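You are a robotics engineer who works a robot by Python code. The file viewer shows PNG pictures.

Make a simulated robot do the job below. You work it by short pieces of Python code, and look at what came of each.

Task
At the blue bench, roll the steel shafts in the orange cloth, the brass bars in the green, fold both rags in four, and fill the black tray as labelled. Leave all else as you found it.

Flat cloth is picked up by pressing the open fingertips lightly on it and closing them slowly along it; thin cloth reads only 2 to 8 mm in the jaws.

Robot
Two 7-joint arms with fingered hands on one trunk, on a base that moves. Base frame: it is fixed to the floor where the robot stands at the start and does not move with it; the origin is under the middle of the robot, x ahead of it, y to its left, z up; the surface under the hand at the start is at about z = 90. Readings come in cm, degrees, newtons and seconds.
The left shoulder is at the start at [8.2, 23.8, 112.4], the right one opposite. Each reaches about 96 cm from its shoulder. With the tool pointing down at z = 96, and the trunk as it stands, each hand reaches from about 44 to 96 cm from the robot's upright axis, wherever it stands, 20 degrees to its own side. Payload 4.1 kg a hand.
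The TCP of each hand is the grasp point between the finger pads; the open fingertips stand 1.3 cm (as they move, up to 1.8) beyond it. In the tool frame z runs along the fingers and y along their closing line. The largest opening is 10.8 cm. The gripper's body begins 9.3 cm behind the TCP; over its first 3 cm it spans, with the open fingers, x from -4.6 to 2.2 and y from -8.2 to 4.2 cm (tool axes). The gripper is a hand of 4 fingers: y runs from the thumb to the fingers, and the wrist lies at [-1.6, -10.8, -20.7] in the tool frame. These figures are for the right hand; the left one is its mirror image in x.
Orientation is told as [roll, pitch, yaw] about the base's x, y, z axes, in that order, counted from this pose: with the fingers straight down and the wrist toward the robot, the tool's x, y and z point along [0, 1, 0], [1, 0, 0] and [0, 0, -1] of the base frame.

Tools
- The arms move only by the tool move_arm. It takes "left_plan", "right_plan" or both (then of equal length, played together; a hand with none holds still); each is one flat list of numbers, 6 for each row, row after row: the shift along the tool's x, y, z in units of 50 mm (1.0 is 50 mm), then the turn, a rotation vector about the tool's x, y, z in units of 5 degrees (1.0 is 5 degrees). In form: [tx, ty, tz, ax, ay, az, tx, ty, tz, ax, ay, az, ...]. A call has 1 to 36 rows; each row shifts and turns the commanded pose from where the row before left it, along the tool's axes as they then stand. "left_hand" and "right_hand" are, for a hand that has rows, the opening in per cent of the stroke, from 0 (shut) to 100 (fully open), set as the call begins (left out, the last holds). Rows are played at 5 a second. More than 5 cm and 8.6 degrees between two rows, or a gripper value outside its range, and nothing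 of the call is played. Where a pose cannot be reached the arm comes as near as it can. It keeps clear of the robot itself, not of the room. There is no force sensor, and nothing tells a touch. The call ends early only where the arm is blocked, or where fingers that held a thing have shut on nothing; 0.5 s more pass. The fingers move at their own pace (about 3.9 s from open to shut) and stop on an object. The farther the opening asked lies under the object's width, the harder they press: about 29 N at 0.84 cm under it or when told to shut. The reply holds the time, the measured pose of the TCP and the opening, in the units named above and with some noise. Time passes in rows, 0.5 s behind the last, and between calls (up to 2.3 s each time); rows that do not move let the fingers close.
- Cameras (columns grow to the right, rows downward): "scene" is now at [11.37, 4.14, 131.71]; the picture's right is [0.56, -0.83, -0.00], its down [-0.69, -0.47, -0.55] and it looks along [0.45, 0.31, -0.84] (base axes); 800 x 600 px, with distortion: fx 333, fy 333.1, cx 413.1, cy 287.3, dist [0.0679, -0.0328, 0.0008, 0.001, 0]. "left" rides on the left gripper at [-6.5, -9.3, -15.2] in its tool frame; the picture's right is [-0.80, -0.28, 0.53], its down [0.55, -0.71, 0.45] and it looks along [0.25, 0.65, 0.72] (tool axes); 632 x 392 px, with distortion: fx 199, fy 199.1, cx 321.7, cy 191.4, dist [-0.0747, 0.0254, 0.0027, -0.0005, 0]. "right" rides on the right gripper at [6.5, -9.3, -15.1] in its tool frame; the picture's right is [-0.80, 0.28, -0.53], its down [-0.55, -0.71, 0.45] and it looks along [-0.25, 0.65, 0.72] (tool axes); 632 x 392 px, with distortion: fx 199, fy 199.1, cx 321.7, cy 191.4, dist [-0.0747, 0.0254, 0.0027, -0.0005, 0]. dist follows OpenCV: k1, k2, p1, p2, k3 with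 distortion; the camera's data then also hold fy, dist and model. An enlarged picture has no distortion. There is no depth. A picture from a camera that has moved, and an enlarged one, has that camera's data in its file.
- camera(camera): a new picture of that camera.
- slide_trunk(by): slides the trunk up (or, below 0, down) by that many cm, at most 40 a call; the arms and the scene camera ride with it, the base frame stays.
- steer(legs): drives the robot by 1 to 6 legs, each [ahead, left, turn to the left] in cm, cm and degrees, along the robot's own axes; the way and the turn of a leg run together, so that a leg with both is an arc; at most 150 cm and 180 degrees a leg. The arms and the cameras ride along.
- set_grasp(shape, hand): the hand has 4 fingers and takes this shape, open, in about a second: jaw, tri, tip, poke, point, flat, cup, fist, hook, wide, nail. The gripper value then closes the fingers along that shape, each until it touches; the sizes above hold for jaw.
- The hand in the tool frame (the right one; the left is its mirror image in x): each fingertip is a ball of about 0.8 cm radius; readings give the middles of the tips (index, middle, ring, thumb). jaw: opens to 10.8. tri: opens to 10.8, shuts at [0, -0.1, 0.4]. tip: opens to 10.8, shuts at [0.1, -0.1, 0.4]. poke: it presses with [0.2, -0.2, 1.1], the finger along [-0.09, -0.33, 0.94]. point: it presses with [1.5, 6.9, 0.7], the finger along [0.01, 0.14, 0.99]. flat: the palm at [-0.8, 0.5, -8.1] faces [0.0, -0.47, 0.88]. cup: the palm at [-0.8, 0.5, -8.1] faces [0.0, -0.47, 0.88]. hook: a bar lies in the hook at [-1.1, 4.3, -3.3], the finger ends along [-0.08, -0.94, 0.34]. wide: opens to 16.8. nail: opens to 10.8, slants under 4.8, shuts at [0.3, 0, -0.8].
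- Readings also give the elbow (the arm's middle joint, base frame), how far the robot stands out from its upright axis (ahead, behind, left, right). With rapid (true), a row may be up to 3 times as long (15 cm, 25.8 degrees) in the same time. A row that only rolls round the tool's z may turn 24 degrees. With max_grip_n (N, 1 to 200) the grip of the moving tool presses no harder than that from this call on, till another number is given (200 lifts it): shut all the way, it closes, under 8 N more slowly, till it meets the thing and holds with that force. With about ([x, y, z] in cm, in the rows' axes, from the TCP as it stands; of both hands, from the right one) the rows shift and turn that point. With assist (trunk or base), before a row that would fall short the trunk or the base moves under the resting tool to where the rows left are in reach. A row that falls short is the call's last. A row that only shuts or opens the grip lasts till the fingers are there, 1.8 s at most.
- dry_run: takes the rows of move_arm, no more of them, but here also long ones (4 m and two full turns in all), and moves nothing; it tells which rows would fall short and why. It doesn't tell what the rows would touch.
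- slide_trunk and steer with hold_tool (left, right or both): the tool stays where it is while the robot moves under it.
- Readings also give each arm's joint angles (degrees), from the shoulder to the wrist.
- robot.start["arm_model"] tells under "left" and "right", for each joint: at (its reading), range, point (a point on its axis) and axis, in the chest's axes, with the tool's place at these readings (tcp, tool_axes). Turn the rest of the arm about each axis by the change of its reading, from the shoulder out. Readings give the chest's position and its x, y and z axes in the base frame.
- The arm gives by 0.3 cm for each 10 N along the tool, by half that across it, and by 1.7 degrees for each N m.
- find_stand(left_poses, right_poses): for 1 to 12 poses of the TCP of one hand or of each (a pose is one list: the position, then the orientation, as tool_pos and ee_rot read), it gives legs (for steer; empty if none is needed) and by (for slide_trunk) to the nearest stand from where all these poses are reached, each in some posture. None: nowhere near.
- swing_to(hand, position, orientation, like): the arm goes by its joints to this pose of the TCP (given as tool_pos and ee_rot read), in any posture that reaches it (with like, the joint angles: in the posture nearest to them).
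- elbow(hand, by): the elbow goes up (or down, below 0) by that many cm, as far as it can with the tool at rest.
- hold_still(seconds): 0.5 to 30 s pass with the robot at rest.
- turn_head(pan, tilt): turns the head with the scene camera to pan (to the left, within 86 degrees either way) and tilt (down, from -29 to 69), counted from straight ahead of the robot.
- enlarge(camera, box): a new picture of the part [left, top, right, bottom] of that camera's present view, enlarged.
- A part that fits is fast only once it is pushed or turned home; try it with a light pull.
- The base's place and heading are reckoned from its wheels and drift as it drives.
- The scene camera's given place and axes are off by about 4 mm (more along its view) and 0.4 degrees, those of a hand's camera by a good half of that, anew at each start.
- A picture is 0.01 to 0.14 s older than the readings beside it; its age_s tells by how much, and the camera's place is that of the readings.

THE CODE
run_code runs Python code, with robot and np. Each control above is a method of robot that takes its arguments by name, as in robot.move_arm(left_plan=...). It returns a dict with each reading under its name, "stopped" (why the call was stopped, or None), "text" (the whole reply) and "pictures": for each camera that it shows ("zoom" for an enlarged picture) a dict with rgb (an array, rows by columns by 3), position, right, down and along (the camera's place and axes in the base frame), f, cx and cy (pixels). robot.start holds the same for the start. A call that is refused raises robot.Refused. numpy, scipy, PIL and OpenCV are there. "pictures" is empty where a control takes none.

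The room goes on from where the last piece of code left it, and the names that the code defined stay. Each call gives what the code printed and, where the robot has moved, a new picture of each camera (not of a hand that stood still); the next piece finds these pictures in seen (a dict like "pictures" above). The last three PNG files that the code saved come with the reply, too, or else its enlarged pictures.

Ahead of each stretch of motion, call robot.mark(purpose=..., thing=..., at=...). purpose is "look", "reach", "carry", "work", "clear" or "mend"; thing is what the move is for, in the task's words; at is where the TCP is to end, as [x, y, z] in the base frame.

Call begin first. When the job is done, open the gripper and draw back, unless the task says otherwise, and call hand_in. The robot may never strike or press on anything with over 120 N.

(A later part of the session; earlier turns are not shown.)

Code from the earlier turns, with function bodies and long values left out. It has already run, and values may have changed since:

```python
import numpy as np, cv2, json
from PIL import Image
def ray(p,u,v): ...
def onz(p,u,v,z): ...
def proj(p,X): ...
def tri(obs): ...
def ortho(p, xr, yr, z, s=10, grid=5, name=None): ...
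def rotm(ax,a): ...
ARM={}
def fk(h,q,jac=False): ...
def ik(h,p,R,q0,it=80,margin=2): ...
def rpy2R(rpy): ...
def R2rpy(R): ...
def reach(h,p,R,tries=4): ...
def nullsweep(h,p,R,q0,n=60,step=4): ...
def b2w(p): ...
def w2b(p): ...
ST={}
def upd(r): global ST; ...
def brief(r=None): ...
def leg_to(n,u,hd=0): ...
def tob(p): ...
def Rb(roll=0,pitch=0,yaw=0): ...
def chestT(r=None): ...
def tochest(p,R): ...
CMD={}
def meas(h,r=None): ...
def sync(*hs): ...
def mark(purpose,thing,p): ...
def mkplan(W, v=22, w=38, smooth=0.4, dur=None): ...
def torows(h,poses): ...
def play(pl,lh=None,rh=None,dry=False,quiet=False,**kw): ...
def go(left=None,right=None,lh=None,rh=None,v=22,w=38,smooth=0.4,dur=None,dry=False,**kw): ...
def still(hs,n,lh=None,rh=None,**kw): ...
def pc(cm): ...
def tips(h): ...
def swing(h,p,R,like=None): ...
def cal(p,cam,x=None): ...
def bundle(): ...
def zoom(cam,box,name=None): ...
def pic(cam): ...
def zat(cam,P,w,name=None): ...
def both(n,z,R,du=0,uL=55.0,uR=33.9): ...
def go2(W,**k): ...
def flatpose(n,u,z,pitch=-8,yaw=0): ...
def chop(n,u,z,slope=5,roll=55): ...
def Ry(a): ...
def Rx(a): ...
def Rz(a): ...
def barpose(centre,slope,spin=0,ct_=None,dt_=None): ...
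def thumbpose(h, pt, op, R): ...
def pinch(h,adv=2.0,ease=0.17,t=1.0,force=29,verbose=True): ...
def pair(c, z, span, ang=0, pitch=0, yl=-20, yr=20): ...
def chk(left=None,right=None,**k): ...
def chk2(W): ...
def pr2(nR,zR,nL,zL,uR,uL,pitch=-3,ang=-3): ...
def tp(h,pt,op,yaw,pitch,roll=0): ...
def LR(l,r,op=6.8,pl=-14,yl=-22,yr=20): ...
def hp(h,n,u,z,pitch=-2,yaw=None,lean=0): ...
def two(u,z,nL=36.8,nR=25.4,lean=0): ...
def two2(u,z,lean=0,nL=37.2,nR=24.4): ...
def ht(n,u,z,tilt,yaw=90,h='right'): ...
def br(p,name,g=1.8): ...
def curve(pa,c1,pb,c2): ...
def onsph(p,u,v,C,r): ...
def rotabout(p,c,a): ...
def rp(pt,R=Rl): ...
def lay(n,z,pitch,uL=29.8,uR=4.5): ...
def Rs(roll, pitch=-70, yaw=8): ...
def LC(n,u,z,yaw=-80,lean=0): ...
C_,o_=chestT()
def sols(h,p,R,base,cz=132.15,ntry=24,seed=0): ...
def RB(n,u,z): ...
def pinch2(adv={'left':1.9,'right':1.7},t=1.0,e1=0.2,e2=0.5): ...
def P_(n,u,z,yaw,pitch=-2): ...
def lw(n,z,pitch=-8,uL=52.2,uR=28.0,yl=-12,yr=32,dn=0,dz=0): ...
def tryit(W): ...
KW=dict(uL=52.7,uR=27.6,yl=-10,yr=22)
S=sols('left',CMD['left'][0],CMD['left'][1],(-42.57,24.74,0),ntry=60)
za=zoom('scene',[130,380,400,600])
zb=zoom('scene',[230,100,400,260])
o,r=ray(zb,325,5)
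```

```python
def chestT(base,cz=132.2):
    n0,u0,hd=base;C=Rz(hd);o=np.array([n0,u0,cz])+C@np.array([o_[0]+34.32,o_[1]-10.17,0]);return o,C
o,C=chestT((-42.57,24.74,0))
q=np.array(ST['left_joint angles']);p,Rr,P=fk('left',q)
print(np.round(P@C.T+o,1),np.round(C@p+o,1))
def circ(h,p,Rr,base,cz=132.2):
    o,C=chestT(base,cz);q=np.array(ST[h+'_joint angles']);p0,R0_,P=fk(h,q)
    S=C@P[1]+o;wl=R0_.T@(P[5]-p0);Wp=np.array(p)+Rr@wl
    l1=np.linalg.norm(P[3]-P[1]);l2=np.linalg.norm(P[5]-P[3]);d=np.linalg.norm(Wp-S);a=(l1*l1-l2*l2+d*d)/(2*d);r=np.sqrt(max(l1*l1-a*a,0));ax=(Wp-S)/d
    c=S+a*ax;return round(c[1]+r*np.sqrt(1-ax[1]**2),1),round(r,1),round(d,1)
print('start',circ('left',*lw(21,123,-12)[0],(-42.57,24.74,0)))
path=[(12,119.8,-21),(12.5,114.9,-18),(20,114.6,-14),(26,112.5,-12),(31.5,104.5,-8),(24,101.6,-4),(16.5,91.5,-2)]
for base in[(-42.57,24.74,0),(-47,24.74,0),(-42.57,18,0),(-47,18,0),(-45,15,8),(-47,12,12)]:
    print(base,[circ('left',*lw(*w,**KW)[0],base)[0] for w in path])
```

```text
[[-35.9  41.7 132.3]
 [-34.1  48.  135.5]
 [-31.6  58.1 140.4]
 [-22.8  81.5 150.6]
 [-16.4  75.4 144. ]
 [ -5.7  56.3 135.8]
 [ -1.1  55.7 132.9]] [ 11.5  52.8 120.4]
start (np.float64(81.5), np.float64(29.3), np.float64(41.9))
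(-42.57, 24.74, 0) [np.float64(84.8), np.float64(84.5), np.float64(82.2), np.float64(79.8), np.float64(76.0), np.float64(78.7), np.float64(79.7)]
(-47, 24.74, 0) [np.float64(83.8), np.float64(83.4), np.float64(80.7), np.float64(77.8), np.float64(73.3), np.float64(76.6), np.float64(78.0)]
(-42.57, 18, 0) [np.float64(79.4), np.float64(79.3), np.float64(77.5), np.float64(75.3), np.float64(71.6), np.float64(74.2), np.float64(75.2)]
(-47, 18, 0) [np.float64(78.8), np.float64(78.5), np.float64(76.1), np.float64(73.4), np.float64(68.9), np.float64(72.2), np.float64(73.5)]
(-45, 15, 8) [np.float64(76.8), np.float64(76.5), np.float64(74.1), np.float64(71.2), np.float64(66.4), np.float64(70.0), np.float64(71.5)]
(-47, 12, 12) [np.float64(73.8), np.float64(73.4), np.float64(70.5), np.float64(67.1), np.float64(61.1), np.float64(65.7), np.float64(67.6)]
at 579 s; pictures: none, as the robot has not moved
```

```python
def best(h,p,Rr,base):
    S=sols(h,p,Rr,base,ntry=14)
    if not S: return None
    m=ARM[h];mg=[np.min(np.minimum(q-m['rng'][:,0],m['rng'][:,1]-q)) for q,e in S];k=int(np.argmax(mg))
    return len(S),round(mg[k]),np.round(S[k][1]).tolist()
for base in[(-42.57,24.74,0),(-44,18.5,0),(-42,18.5,6)]:
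    print(base)
    for nm,h,(p,Rr) in[('Lpress','left',LC(27,40,91.1,-85)),('Lup','left',LC(26.5,24,109,-85)),('Ldown','left',LC(28,40,92.3,-85,-22)),
        ('Rin','right',tp('right',(12.6,40,84.8),6,8,-70)),('Rcl','right',(np.array([16.35,40,91.5]),Rs(0))),('Rup','right',(np.array([16,24,110.5]),Rs(0))),('Rdn','right',(np.array([17,40,92.3]),Rs(80,-68,0)))]:
        print('  ',nm,best(h,p,Rr,base),circ(h,p,Rr,base)[0] if h=='left' else '')
```

```text
(-42.57, 24.74, 0)
   Lpress (14, 53, [-3.0, 65.0, 117.0]) 64.2
   Lup (14, 56, [3.0, 60.0, 130.0]) 58.8
   Ldown (14, 47, [-4.0, 64.0, 115.0]) 62.9
   Rin (14, 23, [-13.0, 7.0, 101.0]) 
   Rcl (14, 25, [-11.0, 5.0, 102.0]) 
   Rup (9, 36, [-25.0, -6.0, 96.0]) 
   Rdn (14, 40, [-5.0, -3.0, 108.0]) 
(-44, 18.5, 0)
   Lpress (14, 49, [-5.0, 61.0, 119.0]) 58.7
   Lup (14, 56, [0.0, 57.0, 131.0]) 55.8
   Ldown (14, 39, [-4.0, 58.0, 117.0]) 51.9
   Rin (14, 11, [-16.0, 8.0, 103.0]) 
   Rcl (14, 14, [-13.0, 7.0, 104.0]) 
   Rup (14, 43, [-13.0, -13.0, 103.0]) 
   Rdn (14, 31, [-6.0, -3.0, 109.0]) 
(-42, 18.5, 6)
   Lpress (14, 49, [-5.0, 60.0, 119.0]) 58.6
   Lup (14, 55, [0.0, 57.0, 131.0]) 55.7
   Ldown (14, 38, [-4.0, 58.0, 118.0]) 51.0
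   Rin (14, 18, [-11.0, 7.0, 102.0]) 
   Rcl (14, 21, [-9.0, 5.0, 103.0]) 
   Rup (14, 38, [-19.0, -9.0, 96.0]) 
   Rdn (14, 38, [-0.0, -3.0, 110.0])
at 579 s; pictures: none, as the robot has not moved
```

```python
print(circ('left',*lw(12.5,114.9,-18,**KW)[0],(-43.5,19.8,2)))
mark('mend','white rag',[12,40,119.8])
upd(robot.steer(legs=[leg_to(-43.5,19.8,2)],hold_tool='both'));brief()
ps=pic('scene');z1=zat('scene',[12,40,100],240);br(z1,'a.png',1.5)
pl=pic('left');zl=zoom('left',[360,110,632,370]);br(zl,'b.png',1.6)
pr=pic('right');zr=zoom('right',[60,110,340,340]);br(zr,'c.png',2.0)
```

```text
(np.float64(80.7), np.float64(31.4), np.float64(34.8))
t 581.1 stopped None | robot n,u,hd [-43.48  20.04] 2.3 out [60.0, 29.0, 66.0, 39.0] chest z 132.25
  left nuz [11.93, 52.9, 119.8] rpy [  3.8 -20.6 -10.3] open 0.0 jaw q [123.5, 95.1, -146.6, 139.1, 5.6, -38.6, 103.2] elb [-27.27  78.12 149.5 ]
  right nuz [11.95, 27.81, 119.83] rpy [ -8.3 -19.3  23.8] open 0.0 jaw q [78.1, 32.2, -72.8, 132.4, 26.5, -100.2, 84.4] elb [  3.96 -10.37 129.5 ]
at 582 s; pictures: scene, a.png, b.png, c.png
```

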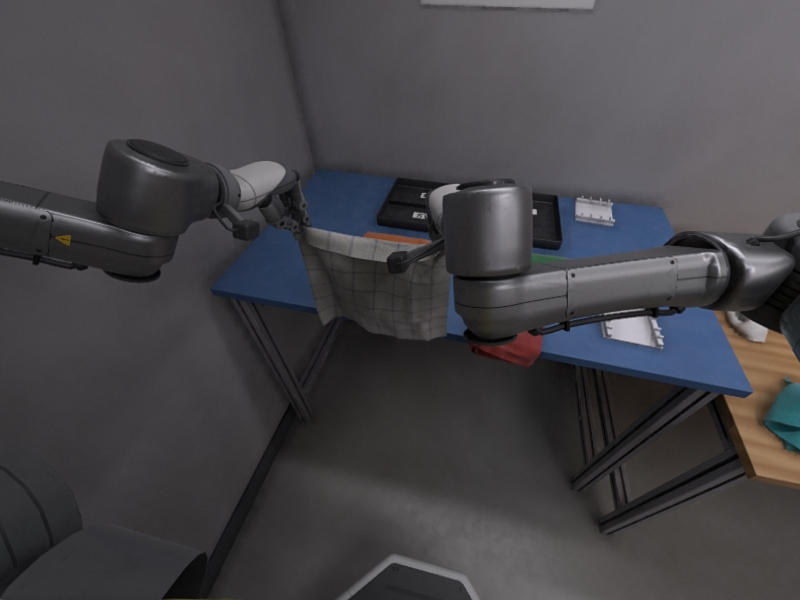

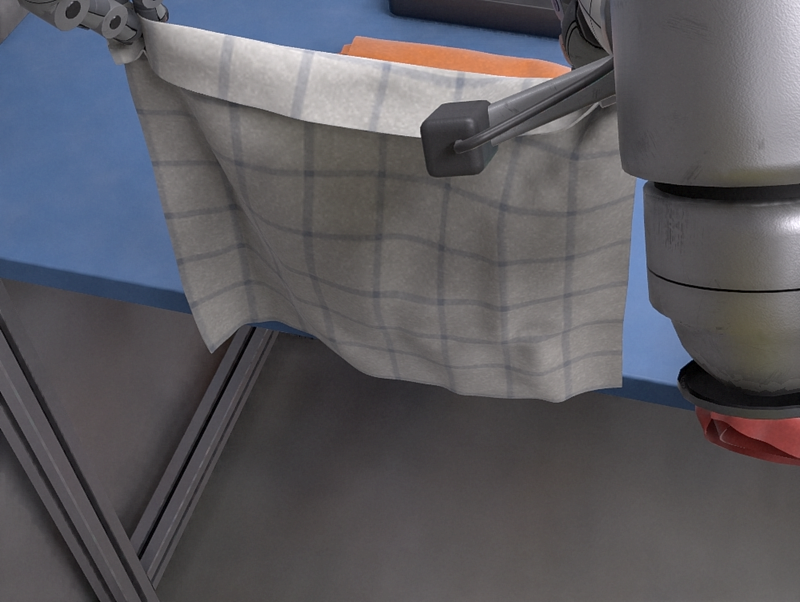

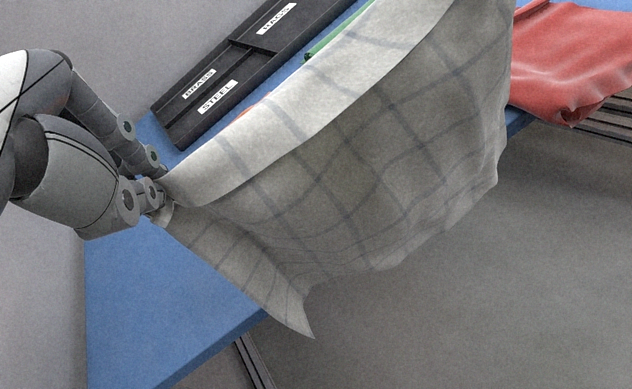

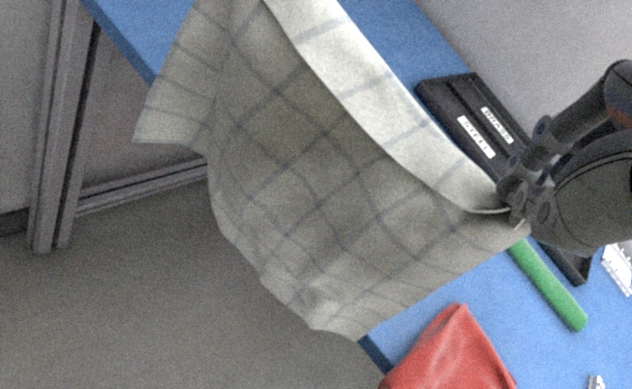

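```python
sync()
print('L corner',tri([(z1,212,353),(zl,316,339),(zr,132,141)]))
print('R corner',tri([(z1,622,387),(zr,358,341)]))
print('R bump',tri([(z1,558,403),(zr,310,327)]))
print('L top corner',tri([(z1,118,62),(zl,163,224)]))
for u,v in[(10,259),(180,291),(630,378),(675,387)]: print('edge',np.round(onz(z1,u,v,89.9),1))
for u,v in[(262,309),(175,378)]: print('edge L',np.round(onz(zl,u,v,89.9),1))
for u,v in[(105,5),(153,74),(370,340),(392,366)]: print('edge R',np.round(onz(zr,u,v,89.9),1))
curve(z1,[(248,324),(305,333),(365,374),(450,392)],zr,[(132,141),(185,145),(206,160),(208,190),(218,230),(258,272),(275,297),(310,327),(358,341)])
```

```text
L corner (array([10.76, 53.63, 91.95]), [0.11, 0.05, 0.07])
R corner (array([15.34, 25.68, 91.39]), [0.13, 0.13])
R bump (array([13.25, 29.84, 90.81]), [0.1, 0.1])
L top corner (array([ 11.94,  54.58, 115.97]), [0.06, 0.06])
edge [16.7 73.3 89.9]
edge [16.9 59.3 89.9]
edge [17.2 25.4 89.9]
edge [17.2 22.3 89.9]
edge L [16.8 57.6 89.9]
edge L [16.2 72.6 89.9]
edge R [17.1 73.1 89.9]
edge R [16.6 63.  89.9]
edge R [17.2 24.5 89.9]
edge R [17.3 20.7 89.9]
(248, 324) [185. 145.] [14.  52.3 91.7] [0.02, 0.02]
(305, 333) [207. 179.] [12.9 47.3 93.4] [0.04, 0.04]
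(365, 374) [218. 229.] [11.9 42.9 91.5] [0.03, 0.03]
(450, 392) [260. 275.] [12.9 37.2 90.1] [0.04, 0.04]
at 582 s; pictures: none, as the robot has not moved
```

```python
KW=dict(uL=52.9,uR=27.7,yl=-10,yr=22)
W=[lw(12.5,114.4,-18,**KW),lw(20,114.1,-14,**KW),lw(25.5,112.3,-12,**KW),lw(29.5,108.3,-10,**KW),lw(31,104.3,-8,**KW)]
chk2(W)
mark('work','white rag',[31,40,104.3])
go2(W,v=[10,9,9,9,8],smooth=0.5)
print(ST['stands out'])
ps=pic('scene');z1=zat('scene',[22,40,92],200);br(z1,'a.png',1.3)
```

```text
left t 586.1 at [31.02, 52.89, 104.32] err [0.02, -0.01, 0.02] [-0.1, -0.4, -0.2] open 0.0 elb [ -8.42  70.39 141.2 ] q [91, 65, -122, 97, 26, -21, 95]
right t 586.1 at [30.99, 27.75, 104.31] err [-0.01, 0.05, 0.01] [0.0, -0.3, 0.2] open 0.0 elb [  3.21  -8.77 123.8 ] q [71, 28, -75, 89, 33, -64, 67]
[80.0, 29.0, 58.0, 37.0]
at 586 s; pictures: scene, right, left, a.png
```

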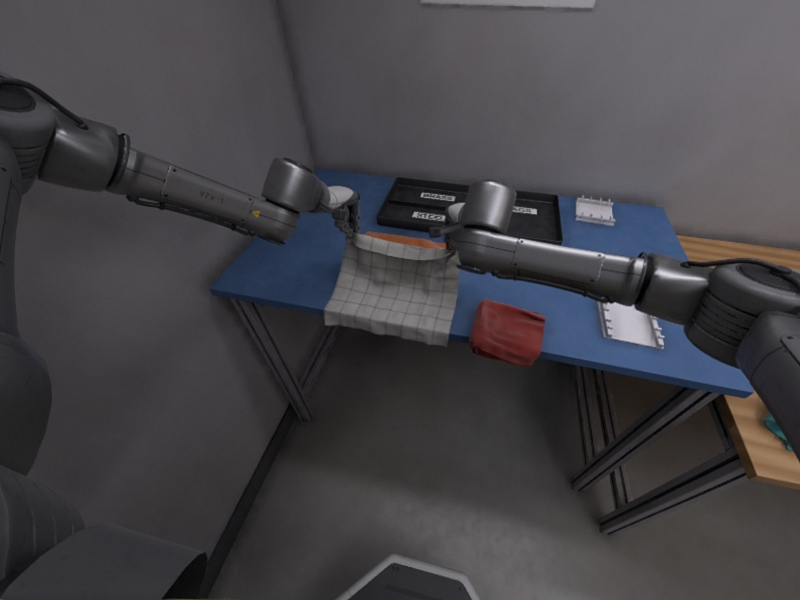

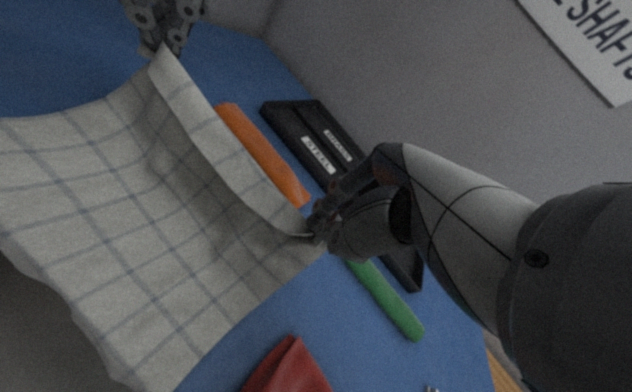

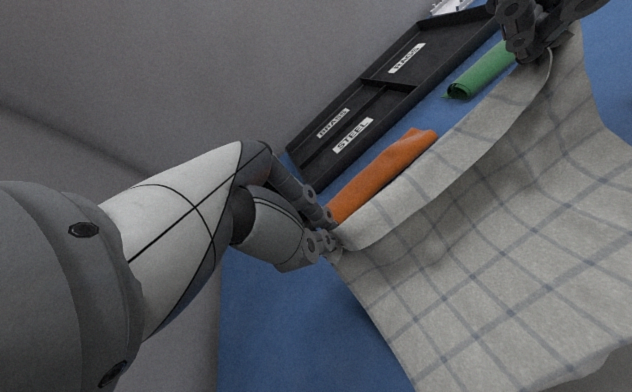

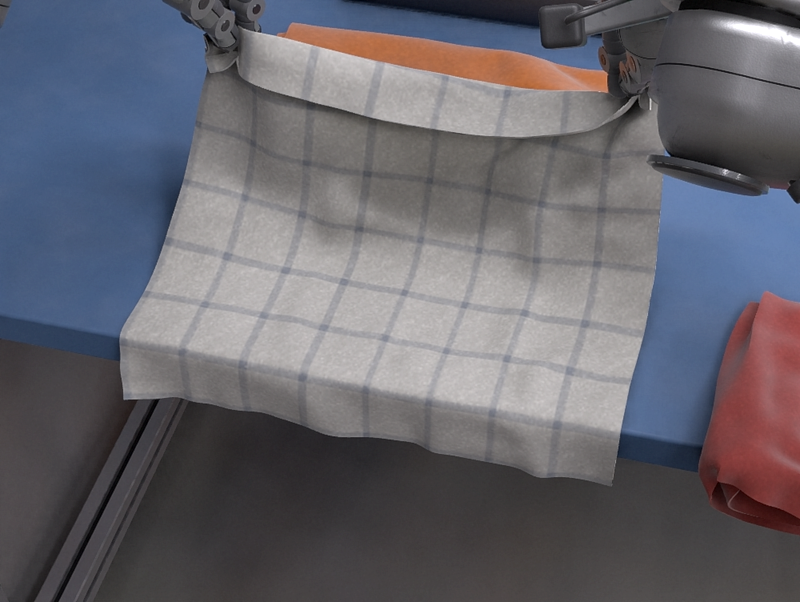

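```python
for row in[[(126,333),(184,350),(243,365),(303,377),(365,388),(430,401),(492,413),(556,424),(618,432)],[(147,294),(204,305),(264,315),(324,328),(386,339),(447,352),(508,360),(568,371),(631,382)],[(167,242),(226,257),(286,270),(344,282),(404,293),(466,305),(525,313),(585,324),(644,335)],[(185,182),(245,197),(302,213),(359,229),(419,241),(478,250),(536,256),(594,263),(655,270)]]:
    print([np.round(onz(z1,u,v,90.1)[:2],1).tolist() for u,v in row])
im=ortho(z1,(8,36),(20,60),90.1,s=22,grid=2,name='a.png')
```

```text
[[17.1, 56.3], [16.7, 52.3], [16.5, 48.4], [16.5, 44.6], [16.6, 40.7], [16.6, 36.7], [16.7, 33.0], [16.8, 29.2], [17.1, 25.6]]
[[20.4, 56.4], [20.4, 52.5], [20.6, 48.6], [20.5, 44.6], [20.5, 40.6], [20.5, 36.7], [20.8, 32.9], [20.8, 29.3], [20.9, 25.4]]
[[25.0, 57.0], [24.7, 52.7], [24.5, 48.5], [24.4, 44.6], [24.5, 40.6], [24.4, 36.5], [24.7, 32.8], [24.7, 29.0], [24.7, 25.3]]
[[30.6, 58.1], [30.3, 53.5], [29.7, 49.2], [29.2, 45.1], [29.1, 40.9], [29.3, 36.9], [29.7, 33.2], [30.0, 29.4], [30.3, 25.4]]
at 586 s; pictures: a.png
```

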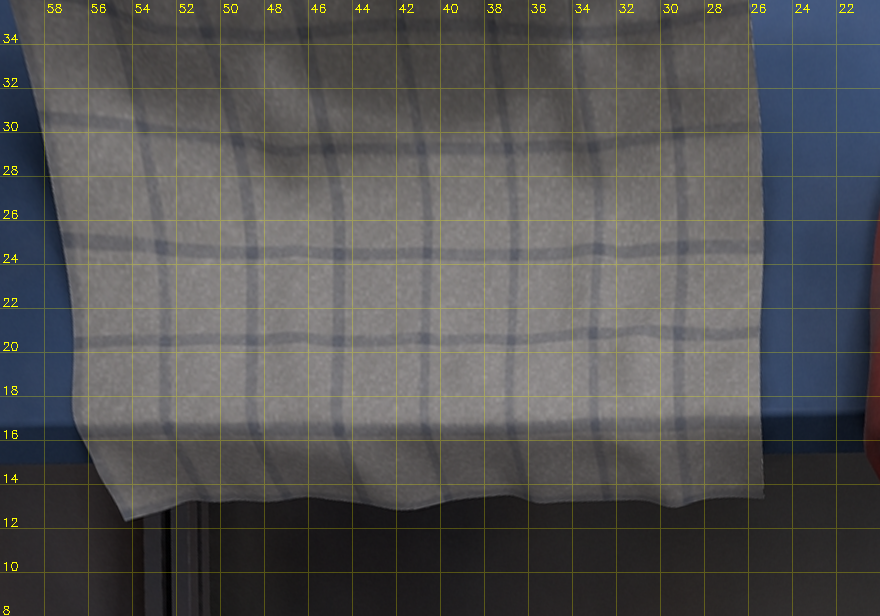

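```python
KW=dict(uL=53.1,uR=27.7,yl=-8,yr=20)
W=[lw(28.0,102.4,-6,**KW),lw(23.8,101.3,-4,**KW),lw(19.5,98.2,-2,**KW),lw(17.0,94.2,-2,**KW),lw(16.4,91.9,-2,**KW)]
chk2(W)
mark('work','white rag',[16.4,40,91.9])
go2(W,v=[8,9,9,8,5],smooth=0.5)
print(ST['stands out'])
ps=pic('scene');z1=zat('scene',[20,40,90],180);br(z1,'a.png',1.3)
im=ortho(z1,(8,36),(20,60),90.3,s=22,grid=2,name='b.png')
```

```text
left t 590.6 at [16.38, 53.09, 91.91] err [-0.02, -0.01, 0.01] [-0.2, 0.1, -0.0] open 0.0 elb [-13.28  75.28 133.8 ] q [72, 71, -116, 111, 6, -33, 105]
right t 590.6 at [16.42, 27.68, 91.91] err [0.02, -0.02, 0.01] [-0.0, 0.1, -0.0] open 0.0 elb [ -1.02 -10.9  114.8 ] q [57, 26, -82, 104, 20, -73, 81]
[66.0, 29.0, 63.0, 38.0]
at 592 s; pictures: scene, right, left, a.png, b.png
```

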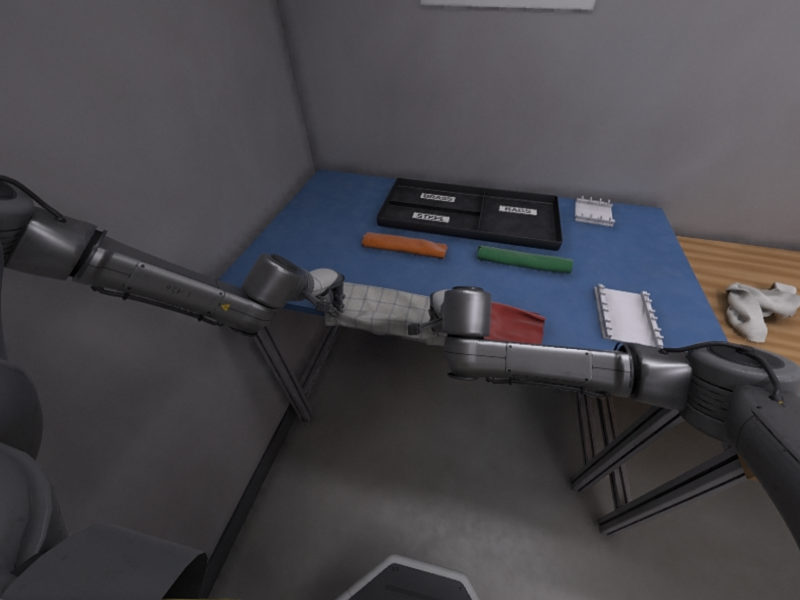

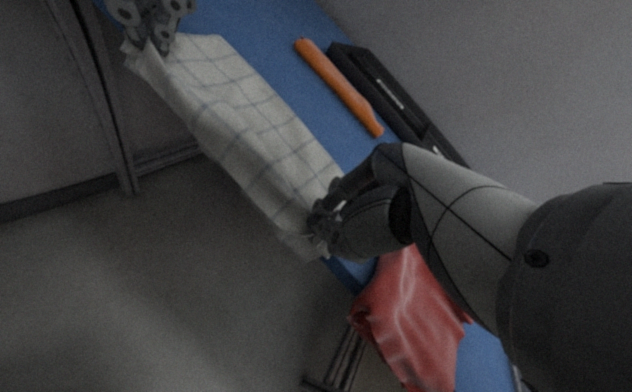

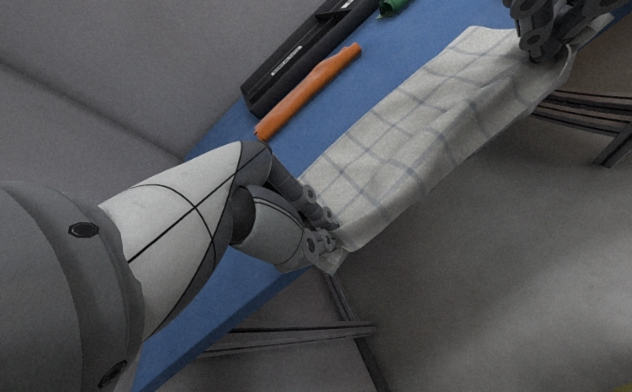

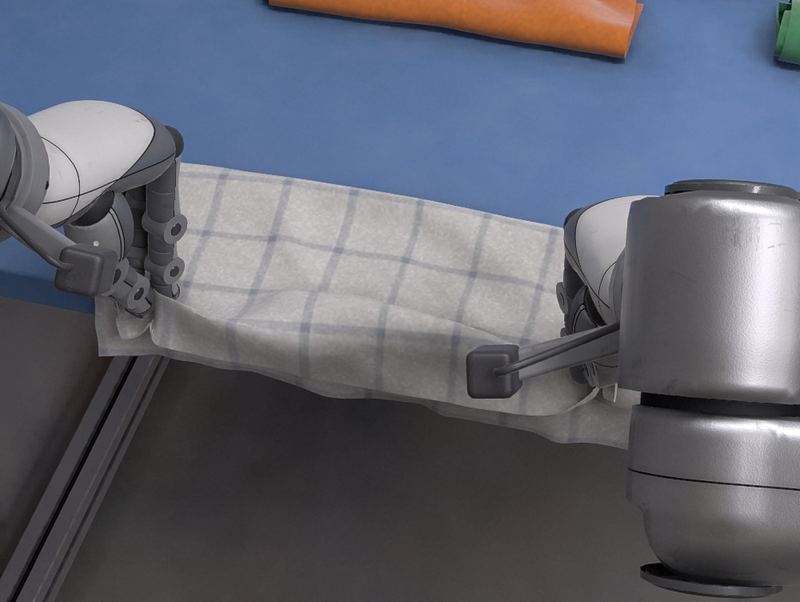

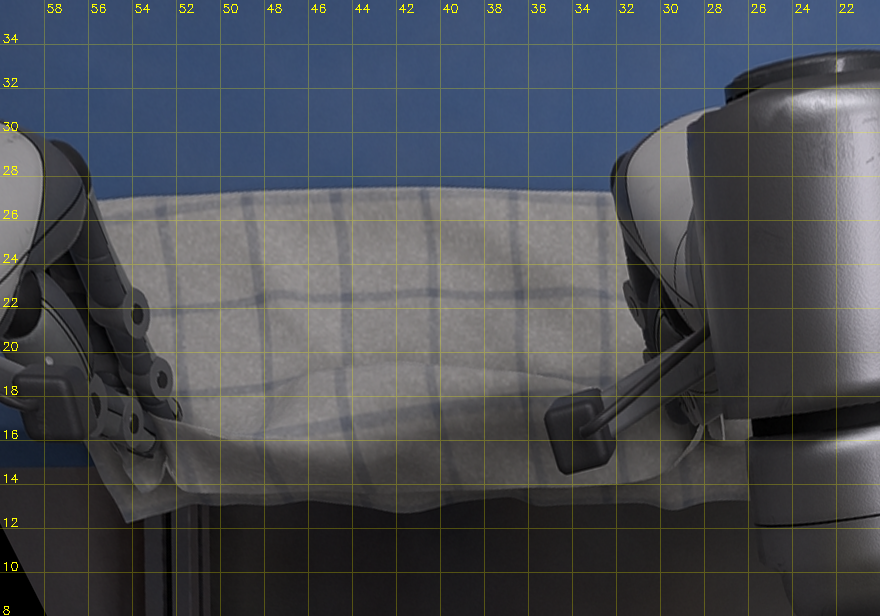

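```python
pl=pic('left');zl=zoom('left',[290,10,600,290]);pr=pic('right');zr=zoom('right',[100,10,380,280])
a=ortho(zl,(10,32),(22,60),90.4,s=22,grid=2);b=ortho(zr,(10,32),(22,60),90.4,s=22,grid=2)
Image.fromarray(np.clip(np.vstack([a,b]).astype(float)*1.7,0,255).astype(np.uint8)).save('a.png')
```

```text
at 592 s; pictures: a.png
```

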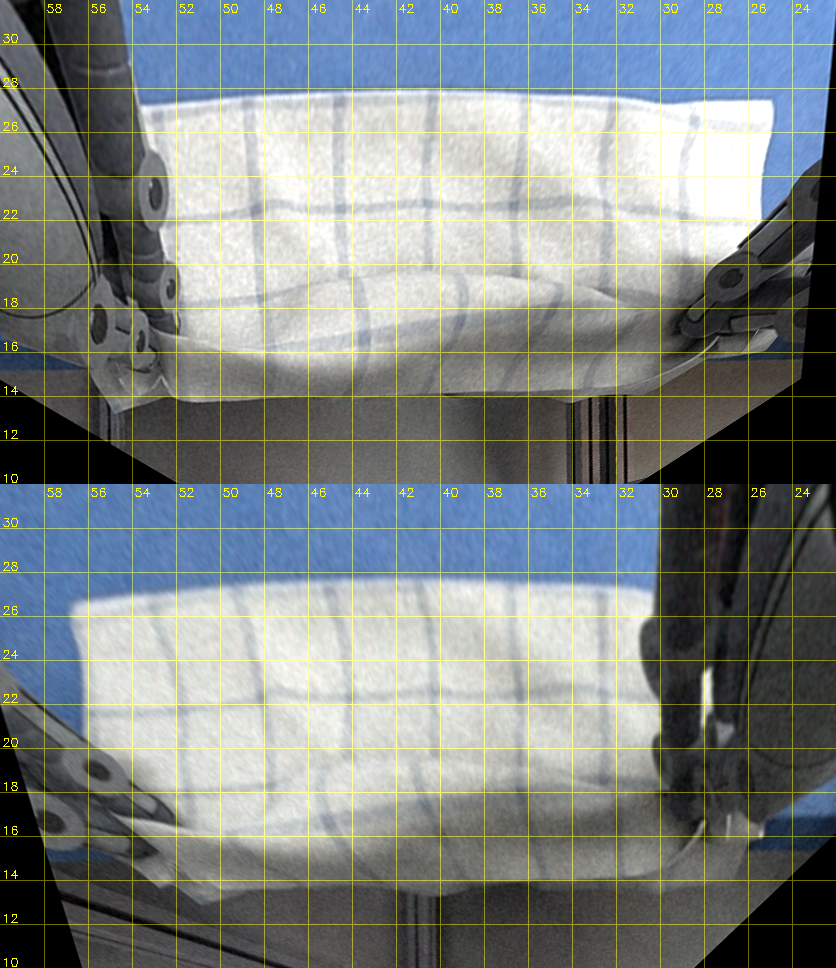

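```python
KW=dict(uL=53.4,uR=28.0,yl=-8,yr=20)
W=[lw(17.4,94.6,-2,**KW),lw(19.9,98.1,-2,**KW),lw(24,101,-4,**KW),lw(28,101.8,-6,**KW),lw(30.5,100.8,-6,**KW),lw(30.5,100.6,-6,**KW),
   lw(28.0,100.9,-6,**KW),lw(24.5,99.9,-4,**KW),lw(21.3,97.3,-2,**KW),lw(19.3,94.2,-2,**KW),lw(18.7,91.9,-2,**KW)]
chk2(W)
mark('mend','white rag',[18.7,40,91.9])
go2(W,v=[9,10,10,9,7,1,7,8,8,7,5],smooth=0.4)
ps=pic('scene');z1=zat('scene',[20,40,90],180);br(z1,'a.png',1.3)
pl=pic('left');zl=zoom('left',[290,10,600,290]);pr=pic('right');zr=zoom('right',[100,10,380,280])
a=ortho(zl,(10,32),(22,60),90.4,s=22,grid=2);b=ortho(zr,(10,32),(22,60),90.4,s=22,grid=2)
Image.fromarray(np.clip(np.vstack([a,b]).astype(float)*1.4,0,255).astype(np.uint8)).save('b.png')
```

```text
left t 597.7 at [18.66, 53.42, 91.99] err [-0.04, 0.02, 0.09] [-0.1, -0.0, 0.1] open 0.0 elb [-12.25  74.53 133.7 ] q [73, 69, -116, 107, 9, -31, 104]
right t 597.7 at [18.7, 27.97, 91.94] err [-0.0, -0.03, 0.04] [0.2, -0.2, -0.0] open 0.0 elb [ -0.53 -10.32 115.4 ] q [59, 26, -82, 100, 21, -70, 79]
at 598 s; pictures: scene, right, left, a.png, b.png
```

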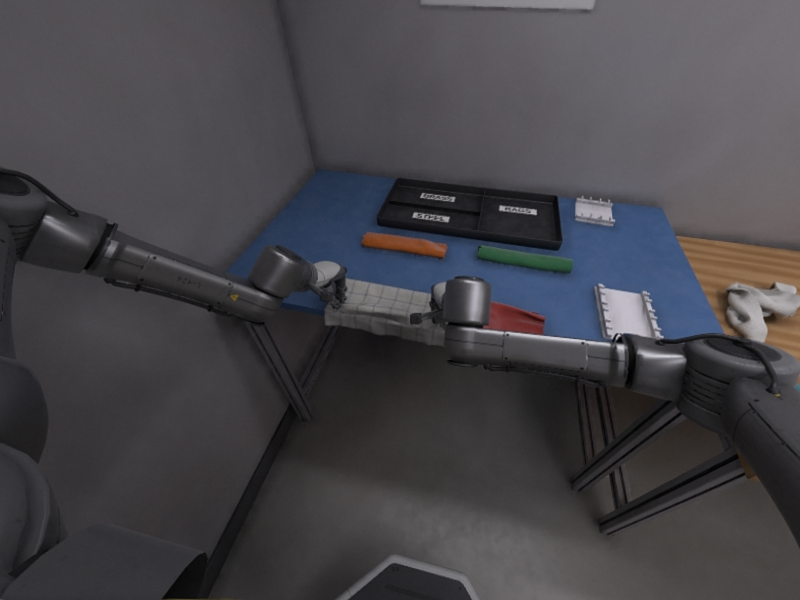

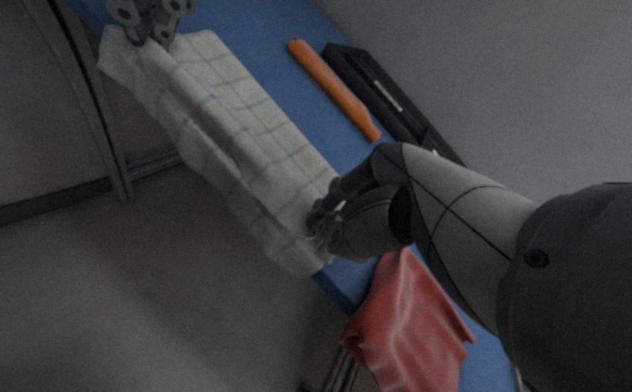

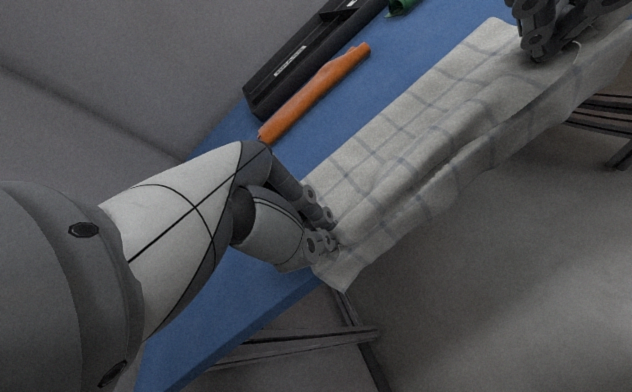

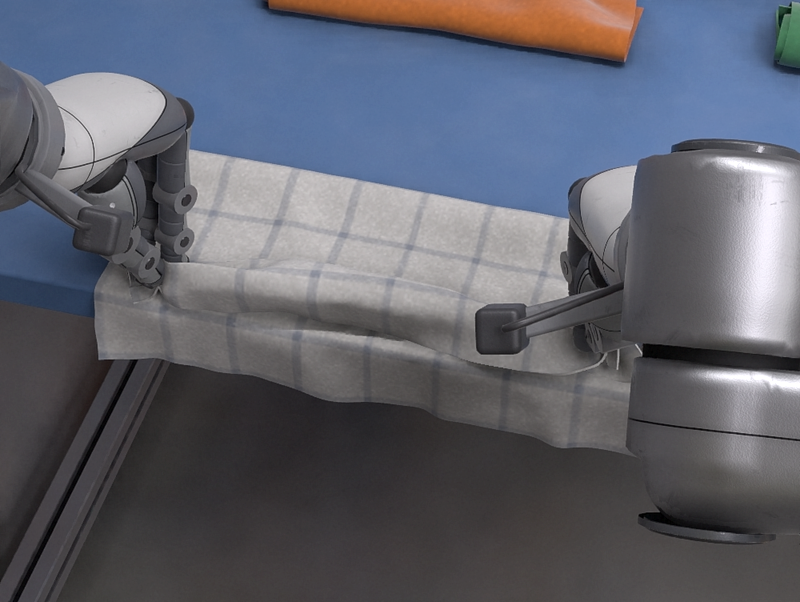

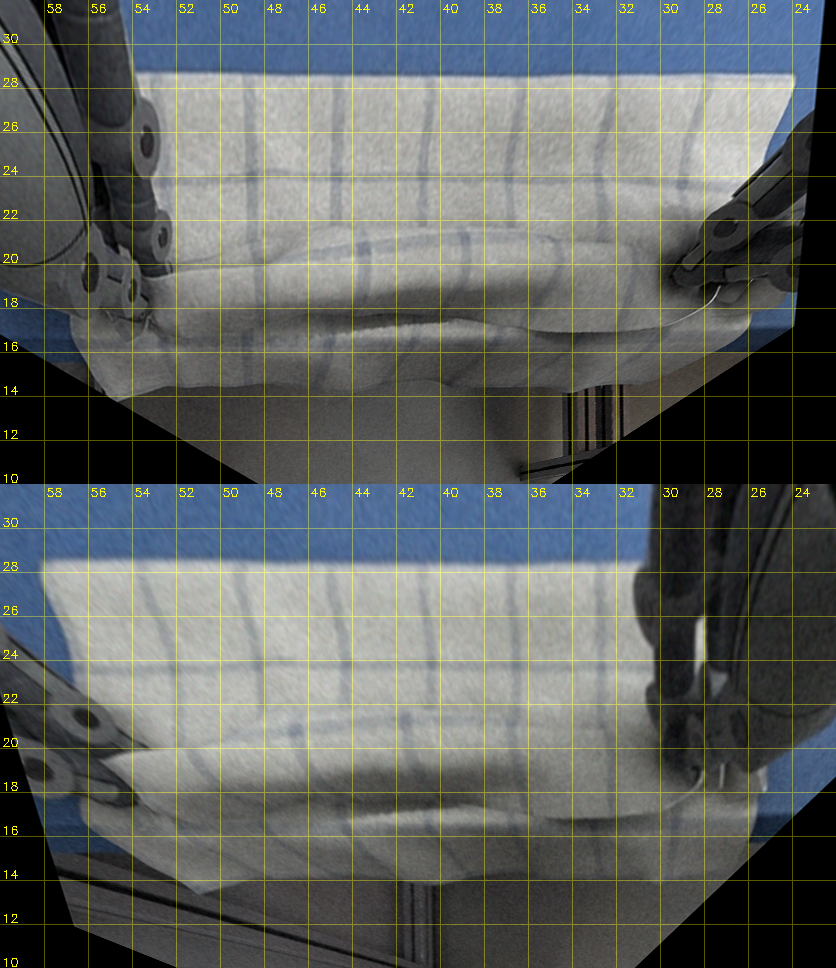

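```python
W=[lw(17.3,91.9,-2,**KW),lw(14.6,91.85,-2,**KW),lw(13.2,91.2,-2,**KW),lw(11.5,92.5,-2,**KW)]
chk2(W)
mark('clear','white rag',[11.5,40,92.5])
go2(W,dur=[0.8,0.9,0.5,0.4],smooth=0.3,lh=22,rh=22)
ps=pic('scene');z1=zat('scene',[20,40,90],180);br(z1,'a.png',1.3)
pl=pic('left');zl=zoom('left',[250,10,560,290]);pr=pic('right');zr=zoom('right',[100,10,400,280])
br(zl,'b.png',1.5);br(zr,'c.png',1.8)
```

```text
left t 601.1 at [11.51, 53.41, 92.53] err [0.01, 0.01, 0.03] [-0.1, -0.0, 0.1] open 2.52 elb [-16.35  77.19 134.2 ] q [69, 76, -116, 119, 1, -37, 106]
right t 601.1 at [11.58, 27.97, 92.48] err [0.08, -0.03, -0.02] [0.2, -0.2, -0.0] open 2.52 elb [ -1.78 -11.29 113.6 ] q [55, 26, -84, 111, 16, -79, 84]
at 601 s; pictures: scene, right, left, a.png, b.png, c.png
```

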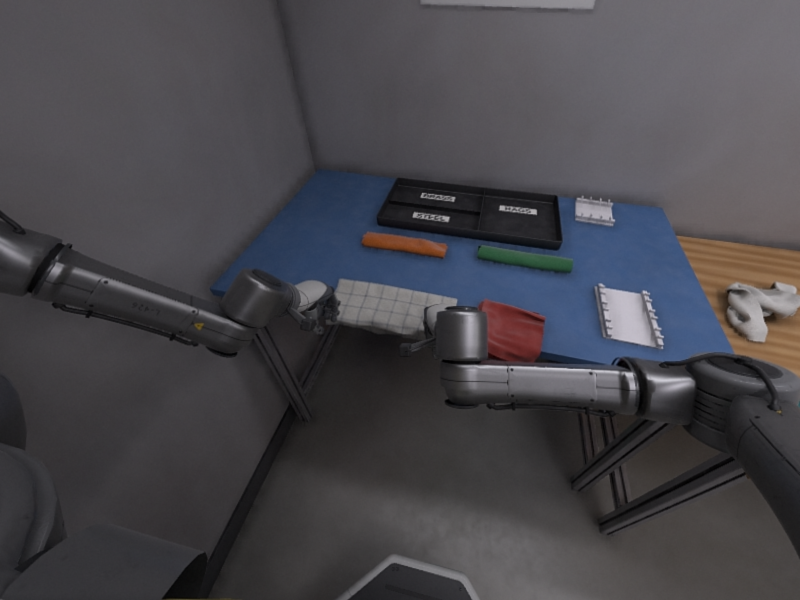

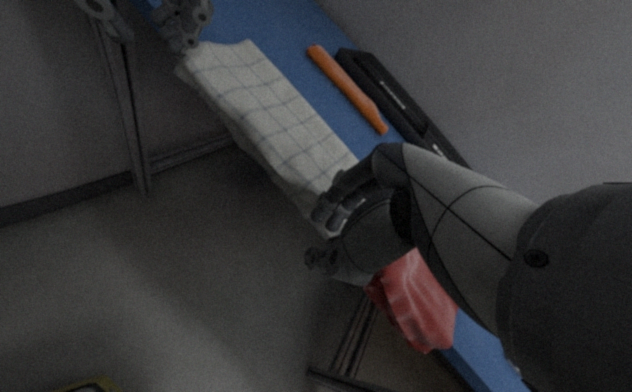

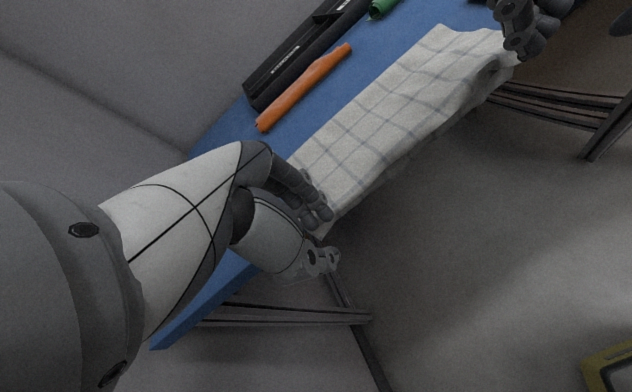

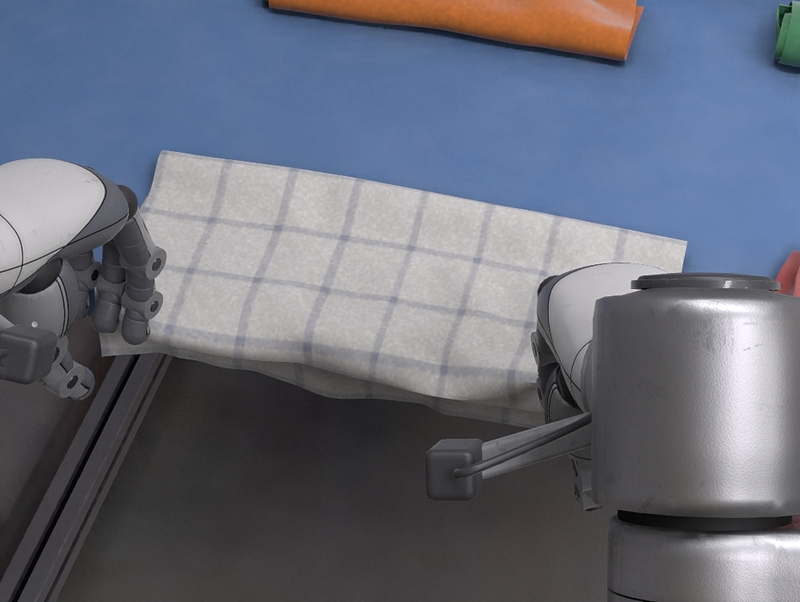

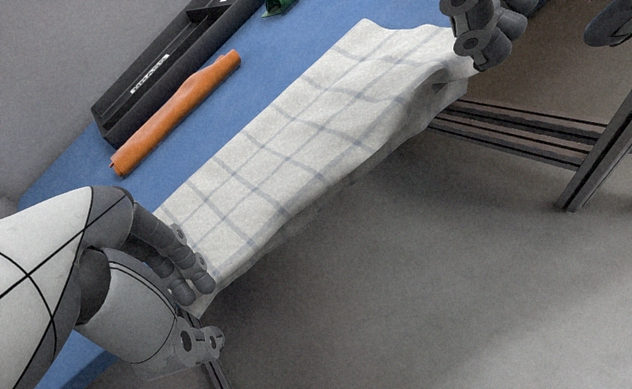

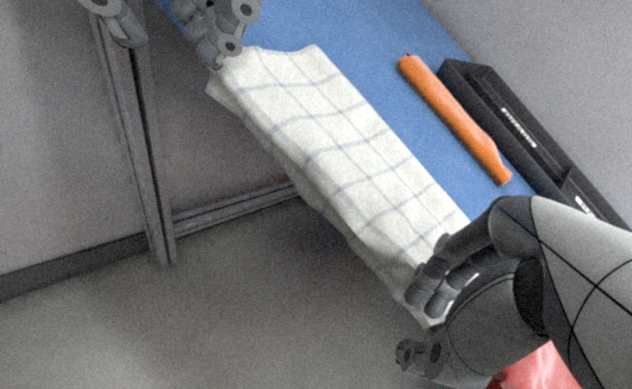

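```python
za=zat('scene',[15,41,89],130);br(za,'a.png',1.7)
zb=zat('left',[15,36,89],150);br(zb,'b.png',2.0)
zc=zat('right',[15,44,89],170);br(zc,'c.png',2.3)
```

```text
at 601 s; pictures: a.png, b.png, c.png
```

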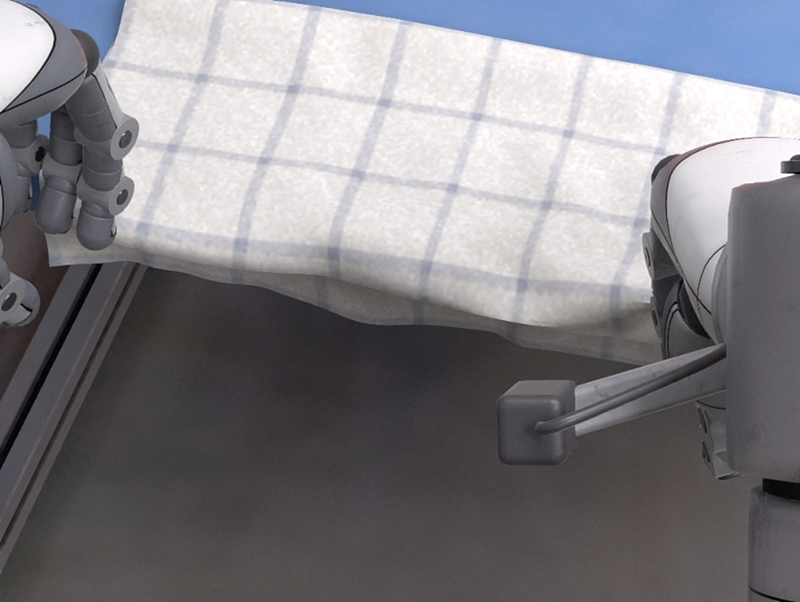

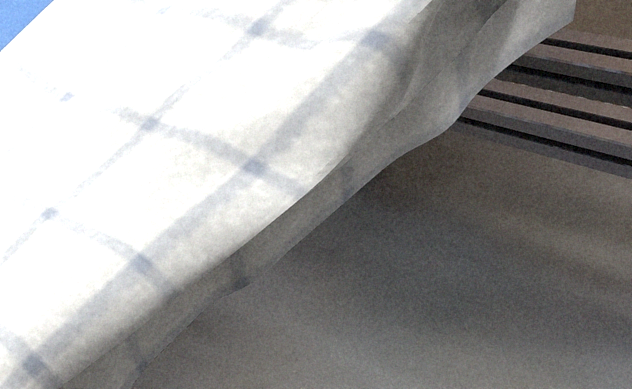

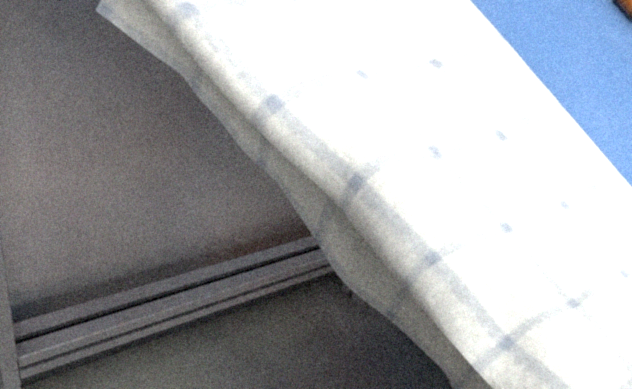

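```python
base=(-43.48,20.04,2.3)
WL=[LC(13,51,96,-20),LC(20,45,98,-55),LC(26.5,40.8,97,-85)]
WR=[(np.array([9.0,30,92.5]),Rz(18)@Ry(-20)@Rb()),(np.array([9,36,90.5]),Rz(14)@Ry(-48)@Rb()),tp('right',(10,40.8,85.5),6,12,-70)]
print([circ('left',*w,base)[0] for w in WL])
chk(left=WL,right=WR)
mark('reach','white rag',WR[-1][0])
go(left=WL,right=WR,lh=41,rh=56,v=14)
ps=pic('scene');z1=zat('scene',[20,40,90],180);br(z1,'a.png',1.2)
pr=pic('right');br(pr,'b.png',2.2)
zc=zat('right',[16,44,89],260);br(zc,'c.png',2.3)
```

```text
[np.float64(78.8), np.float64(73.9), np.float64(63.8)]
left t 604.2 at [26.47, 40.77, 96.99] err [-0.03, -0.03, -0.01] [-0.1, -0.0, 0.1] open 4.28 elb [ -1.13  61.27 134.9 ] q [86, 45, -127, 63, 2, 46, 71]
right t 604.2 at [10.9, 41.3, 89.18] err [-0.03, -0.04, 0.07] [0.0, -0.2, 0.1] open 5.92 elb [-12.24   5.75 102.6 ] q [41, -4, -103, 53, -62, -90, 128]
at 604 s; pictures: scene, right, left, a.png, b.png, c.png
```

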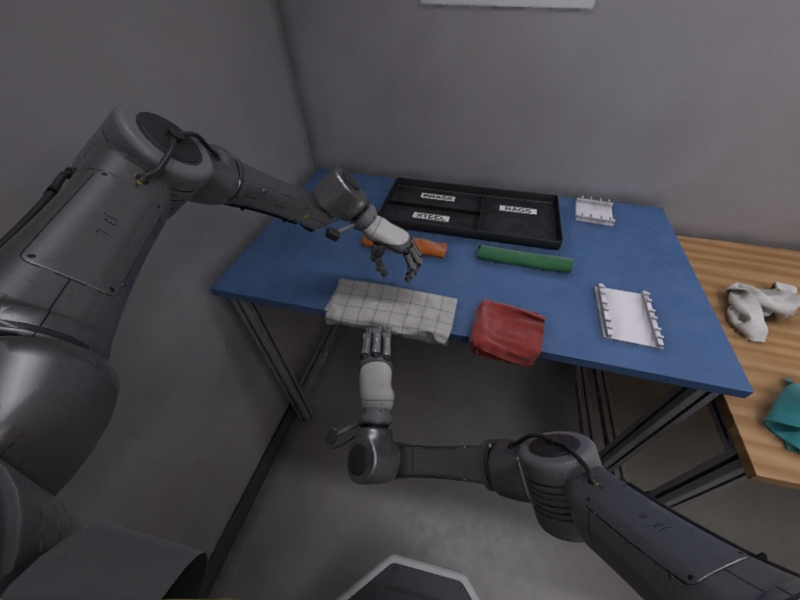

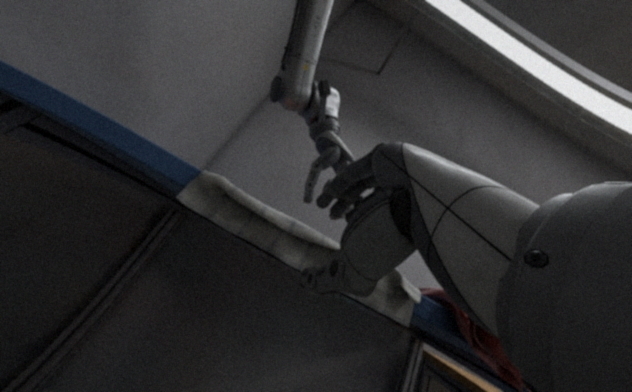

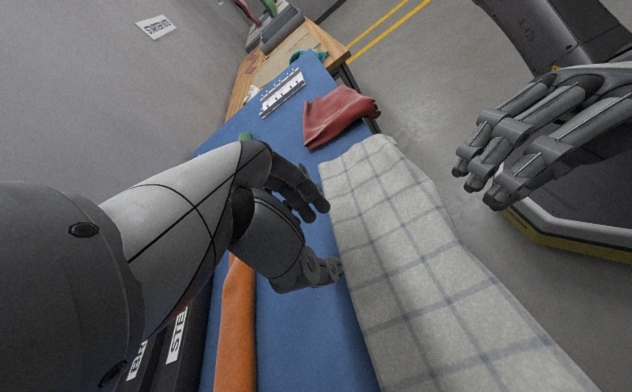

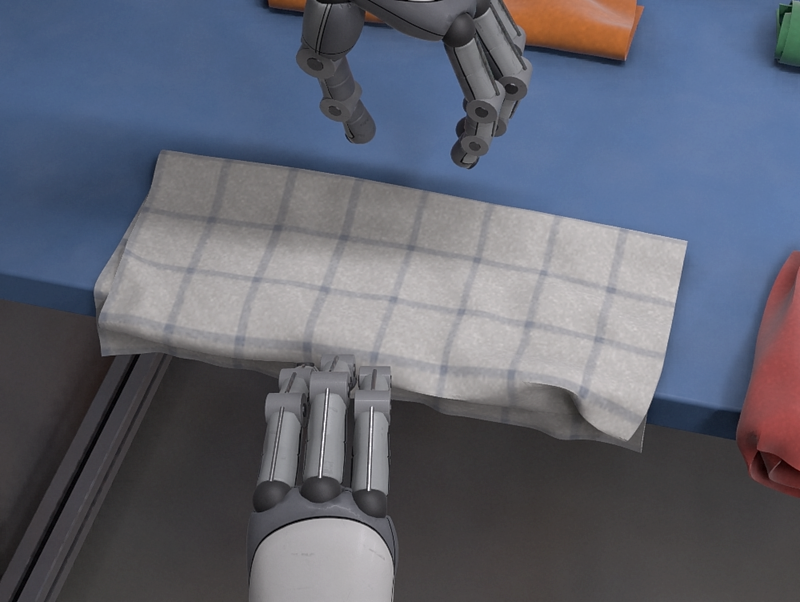

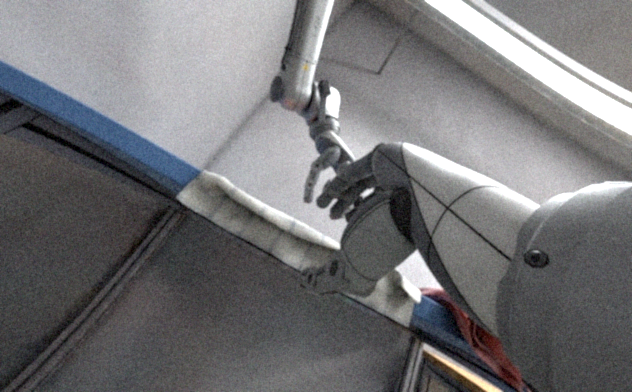

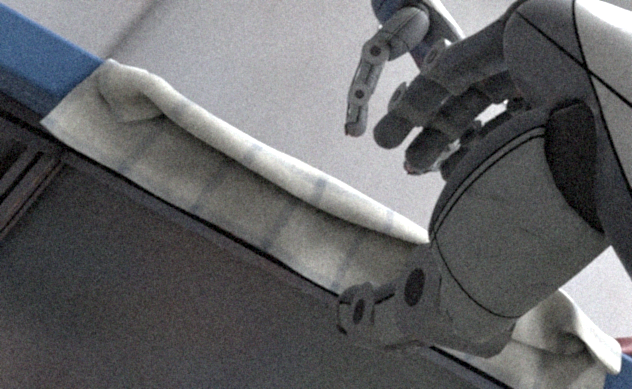

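```python
def avgz(cam,box,k=4):
    zs=[zoom(cam,box) for _ in range(k)];z=dict(zs[0]);z['rgb']=np.mean([a['rgb'].astype(float) for a in zs],0).astype(np.uint8);return z
za=avgz('right',[170,150,320,275]);br(za,'a.png',2.6)
zb=avgz('right',[340,255,450,345]);br(zb,'b.png',2.8)
zl=zat('left',[16,36,90],230);br(zl,'c.png',1.3)
```

```text
at 604 s; pictures: a.png, b.png, c.png
```

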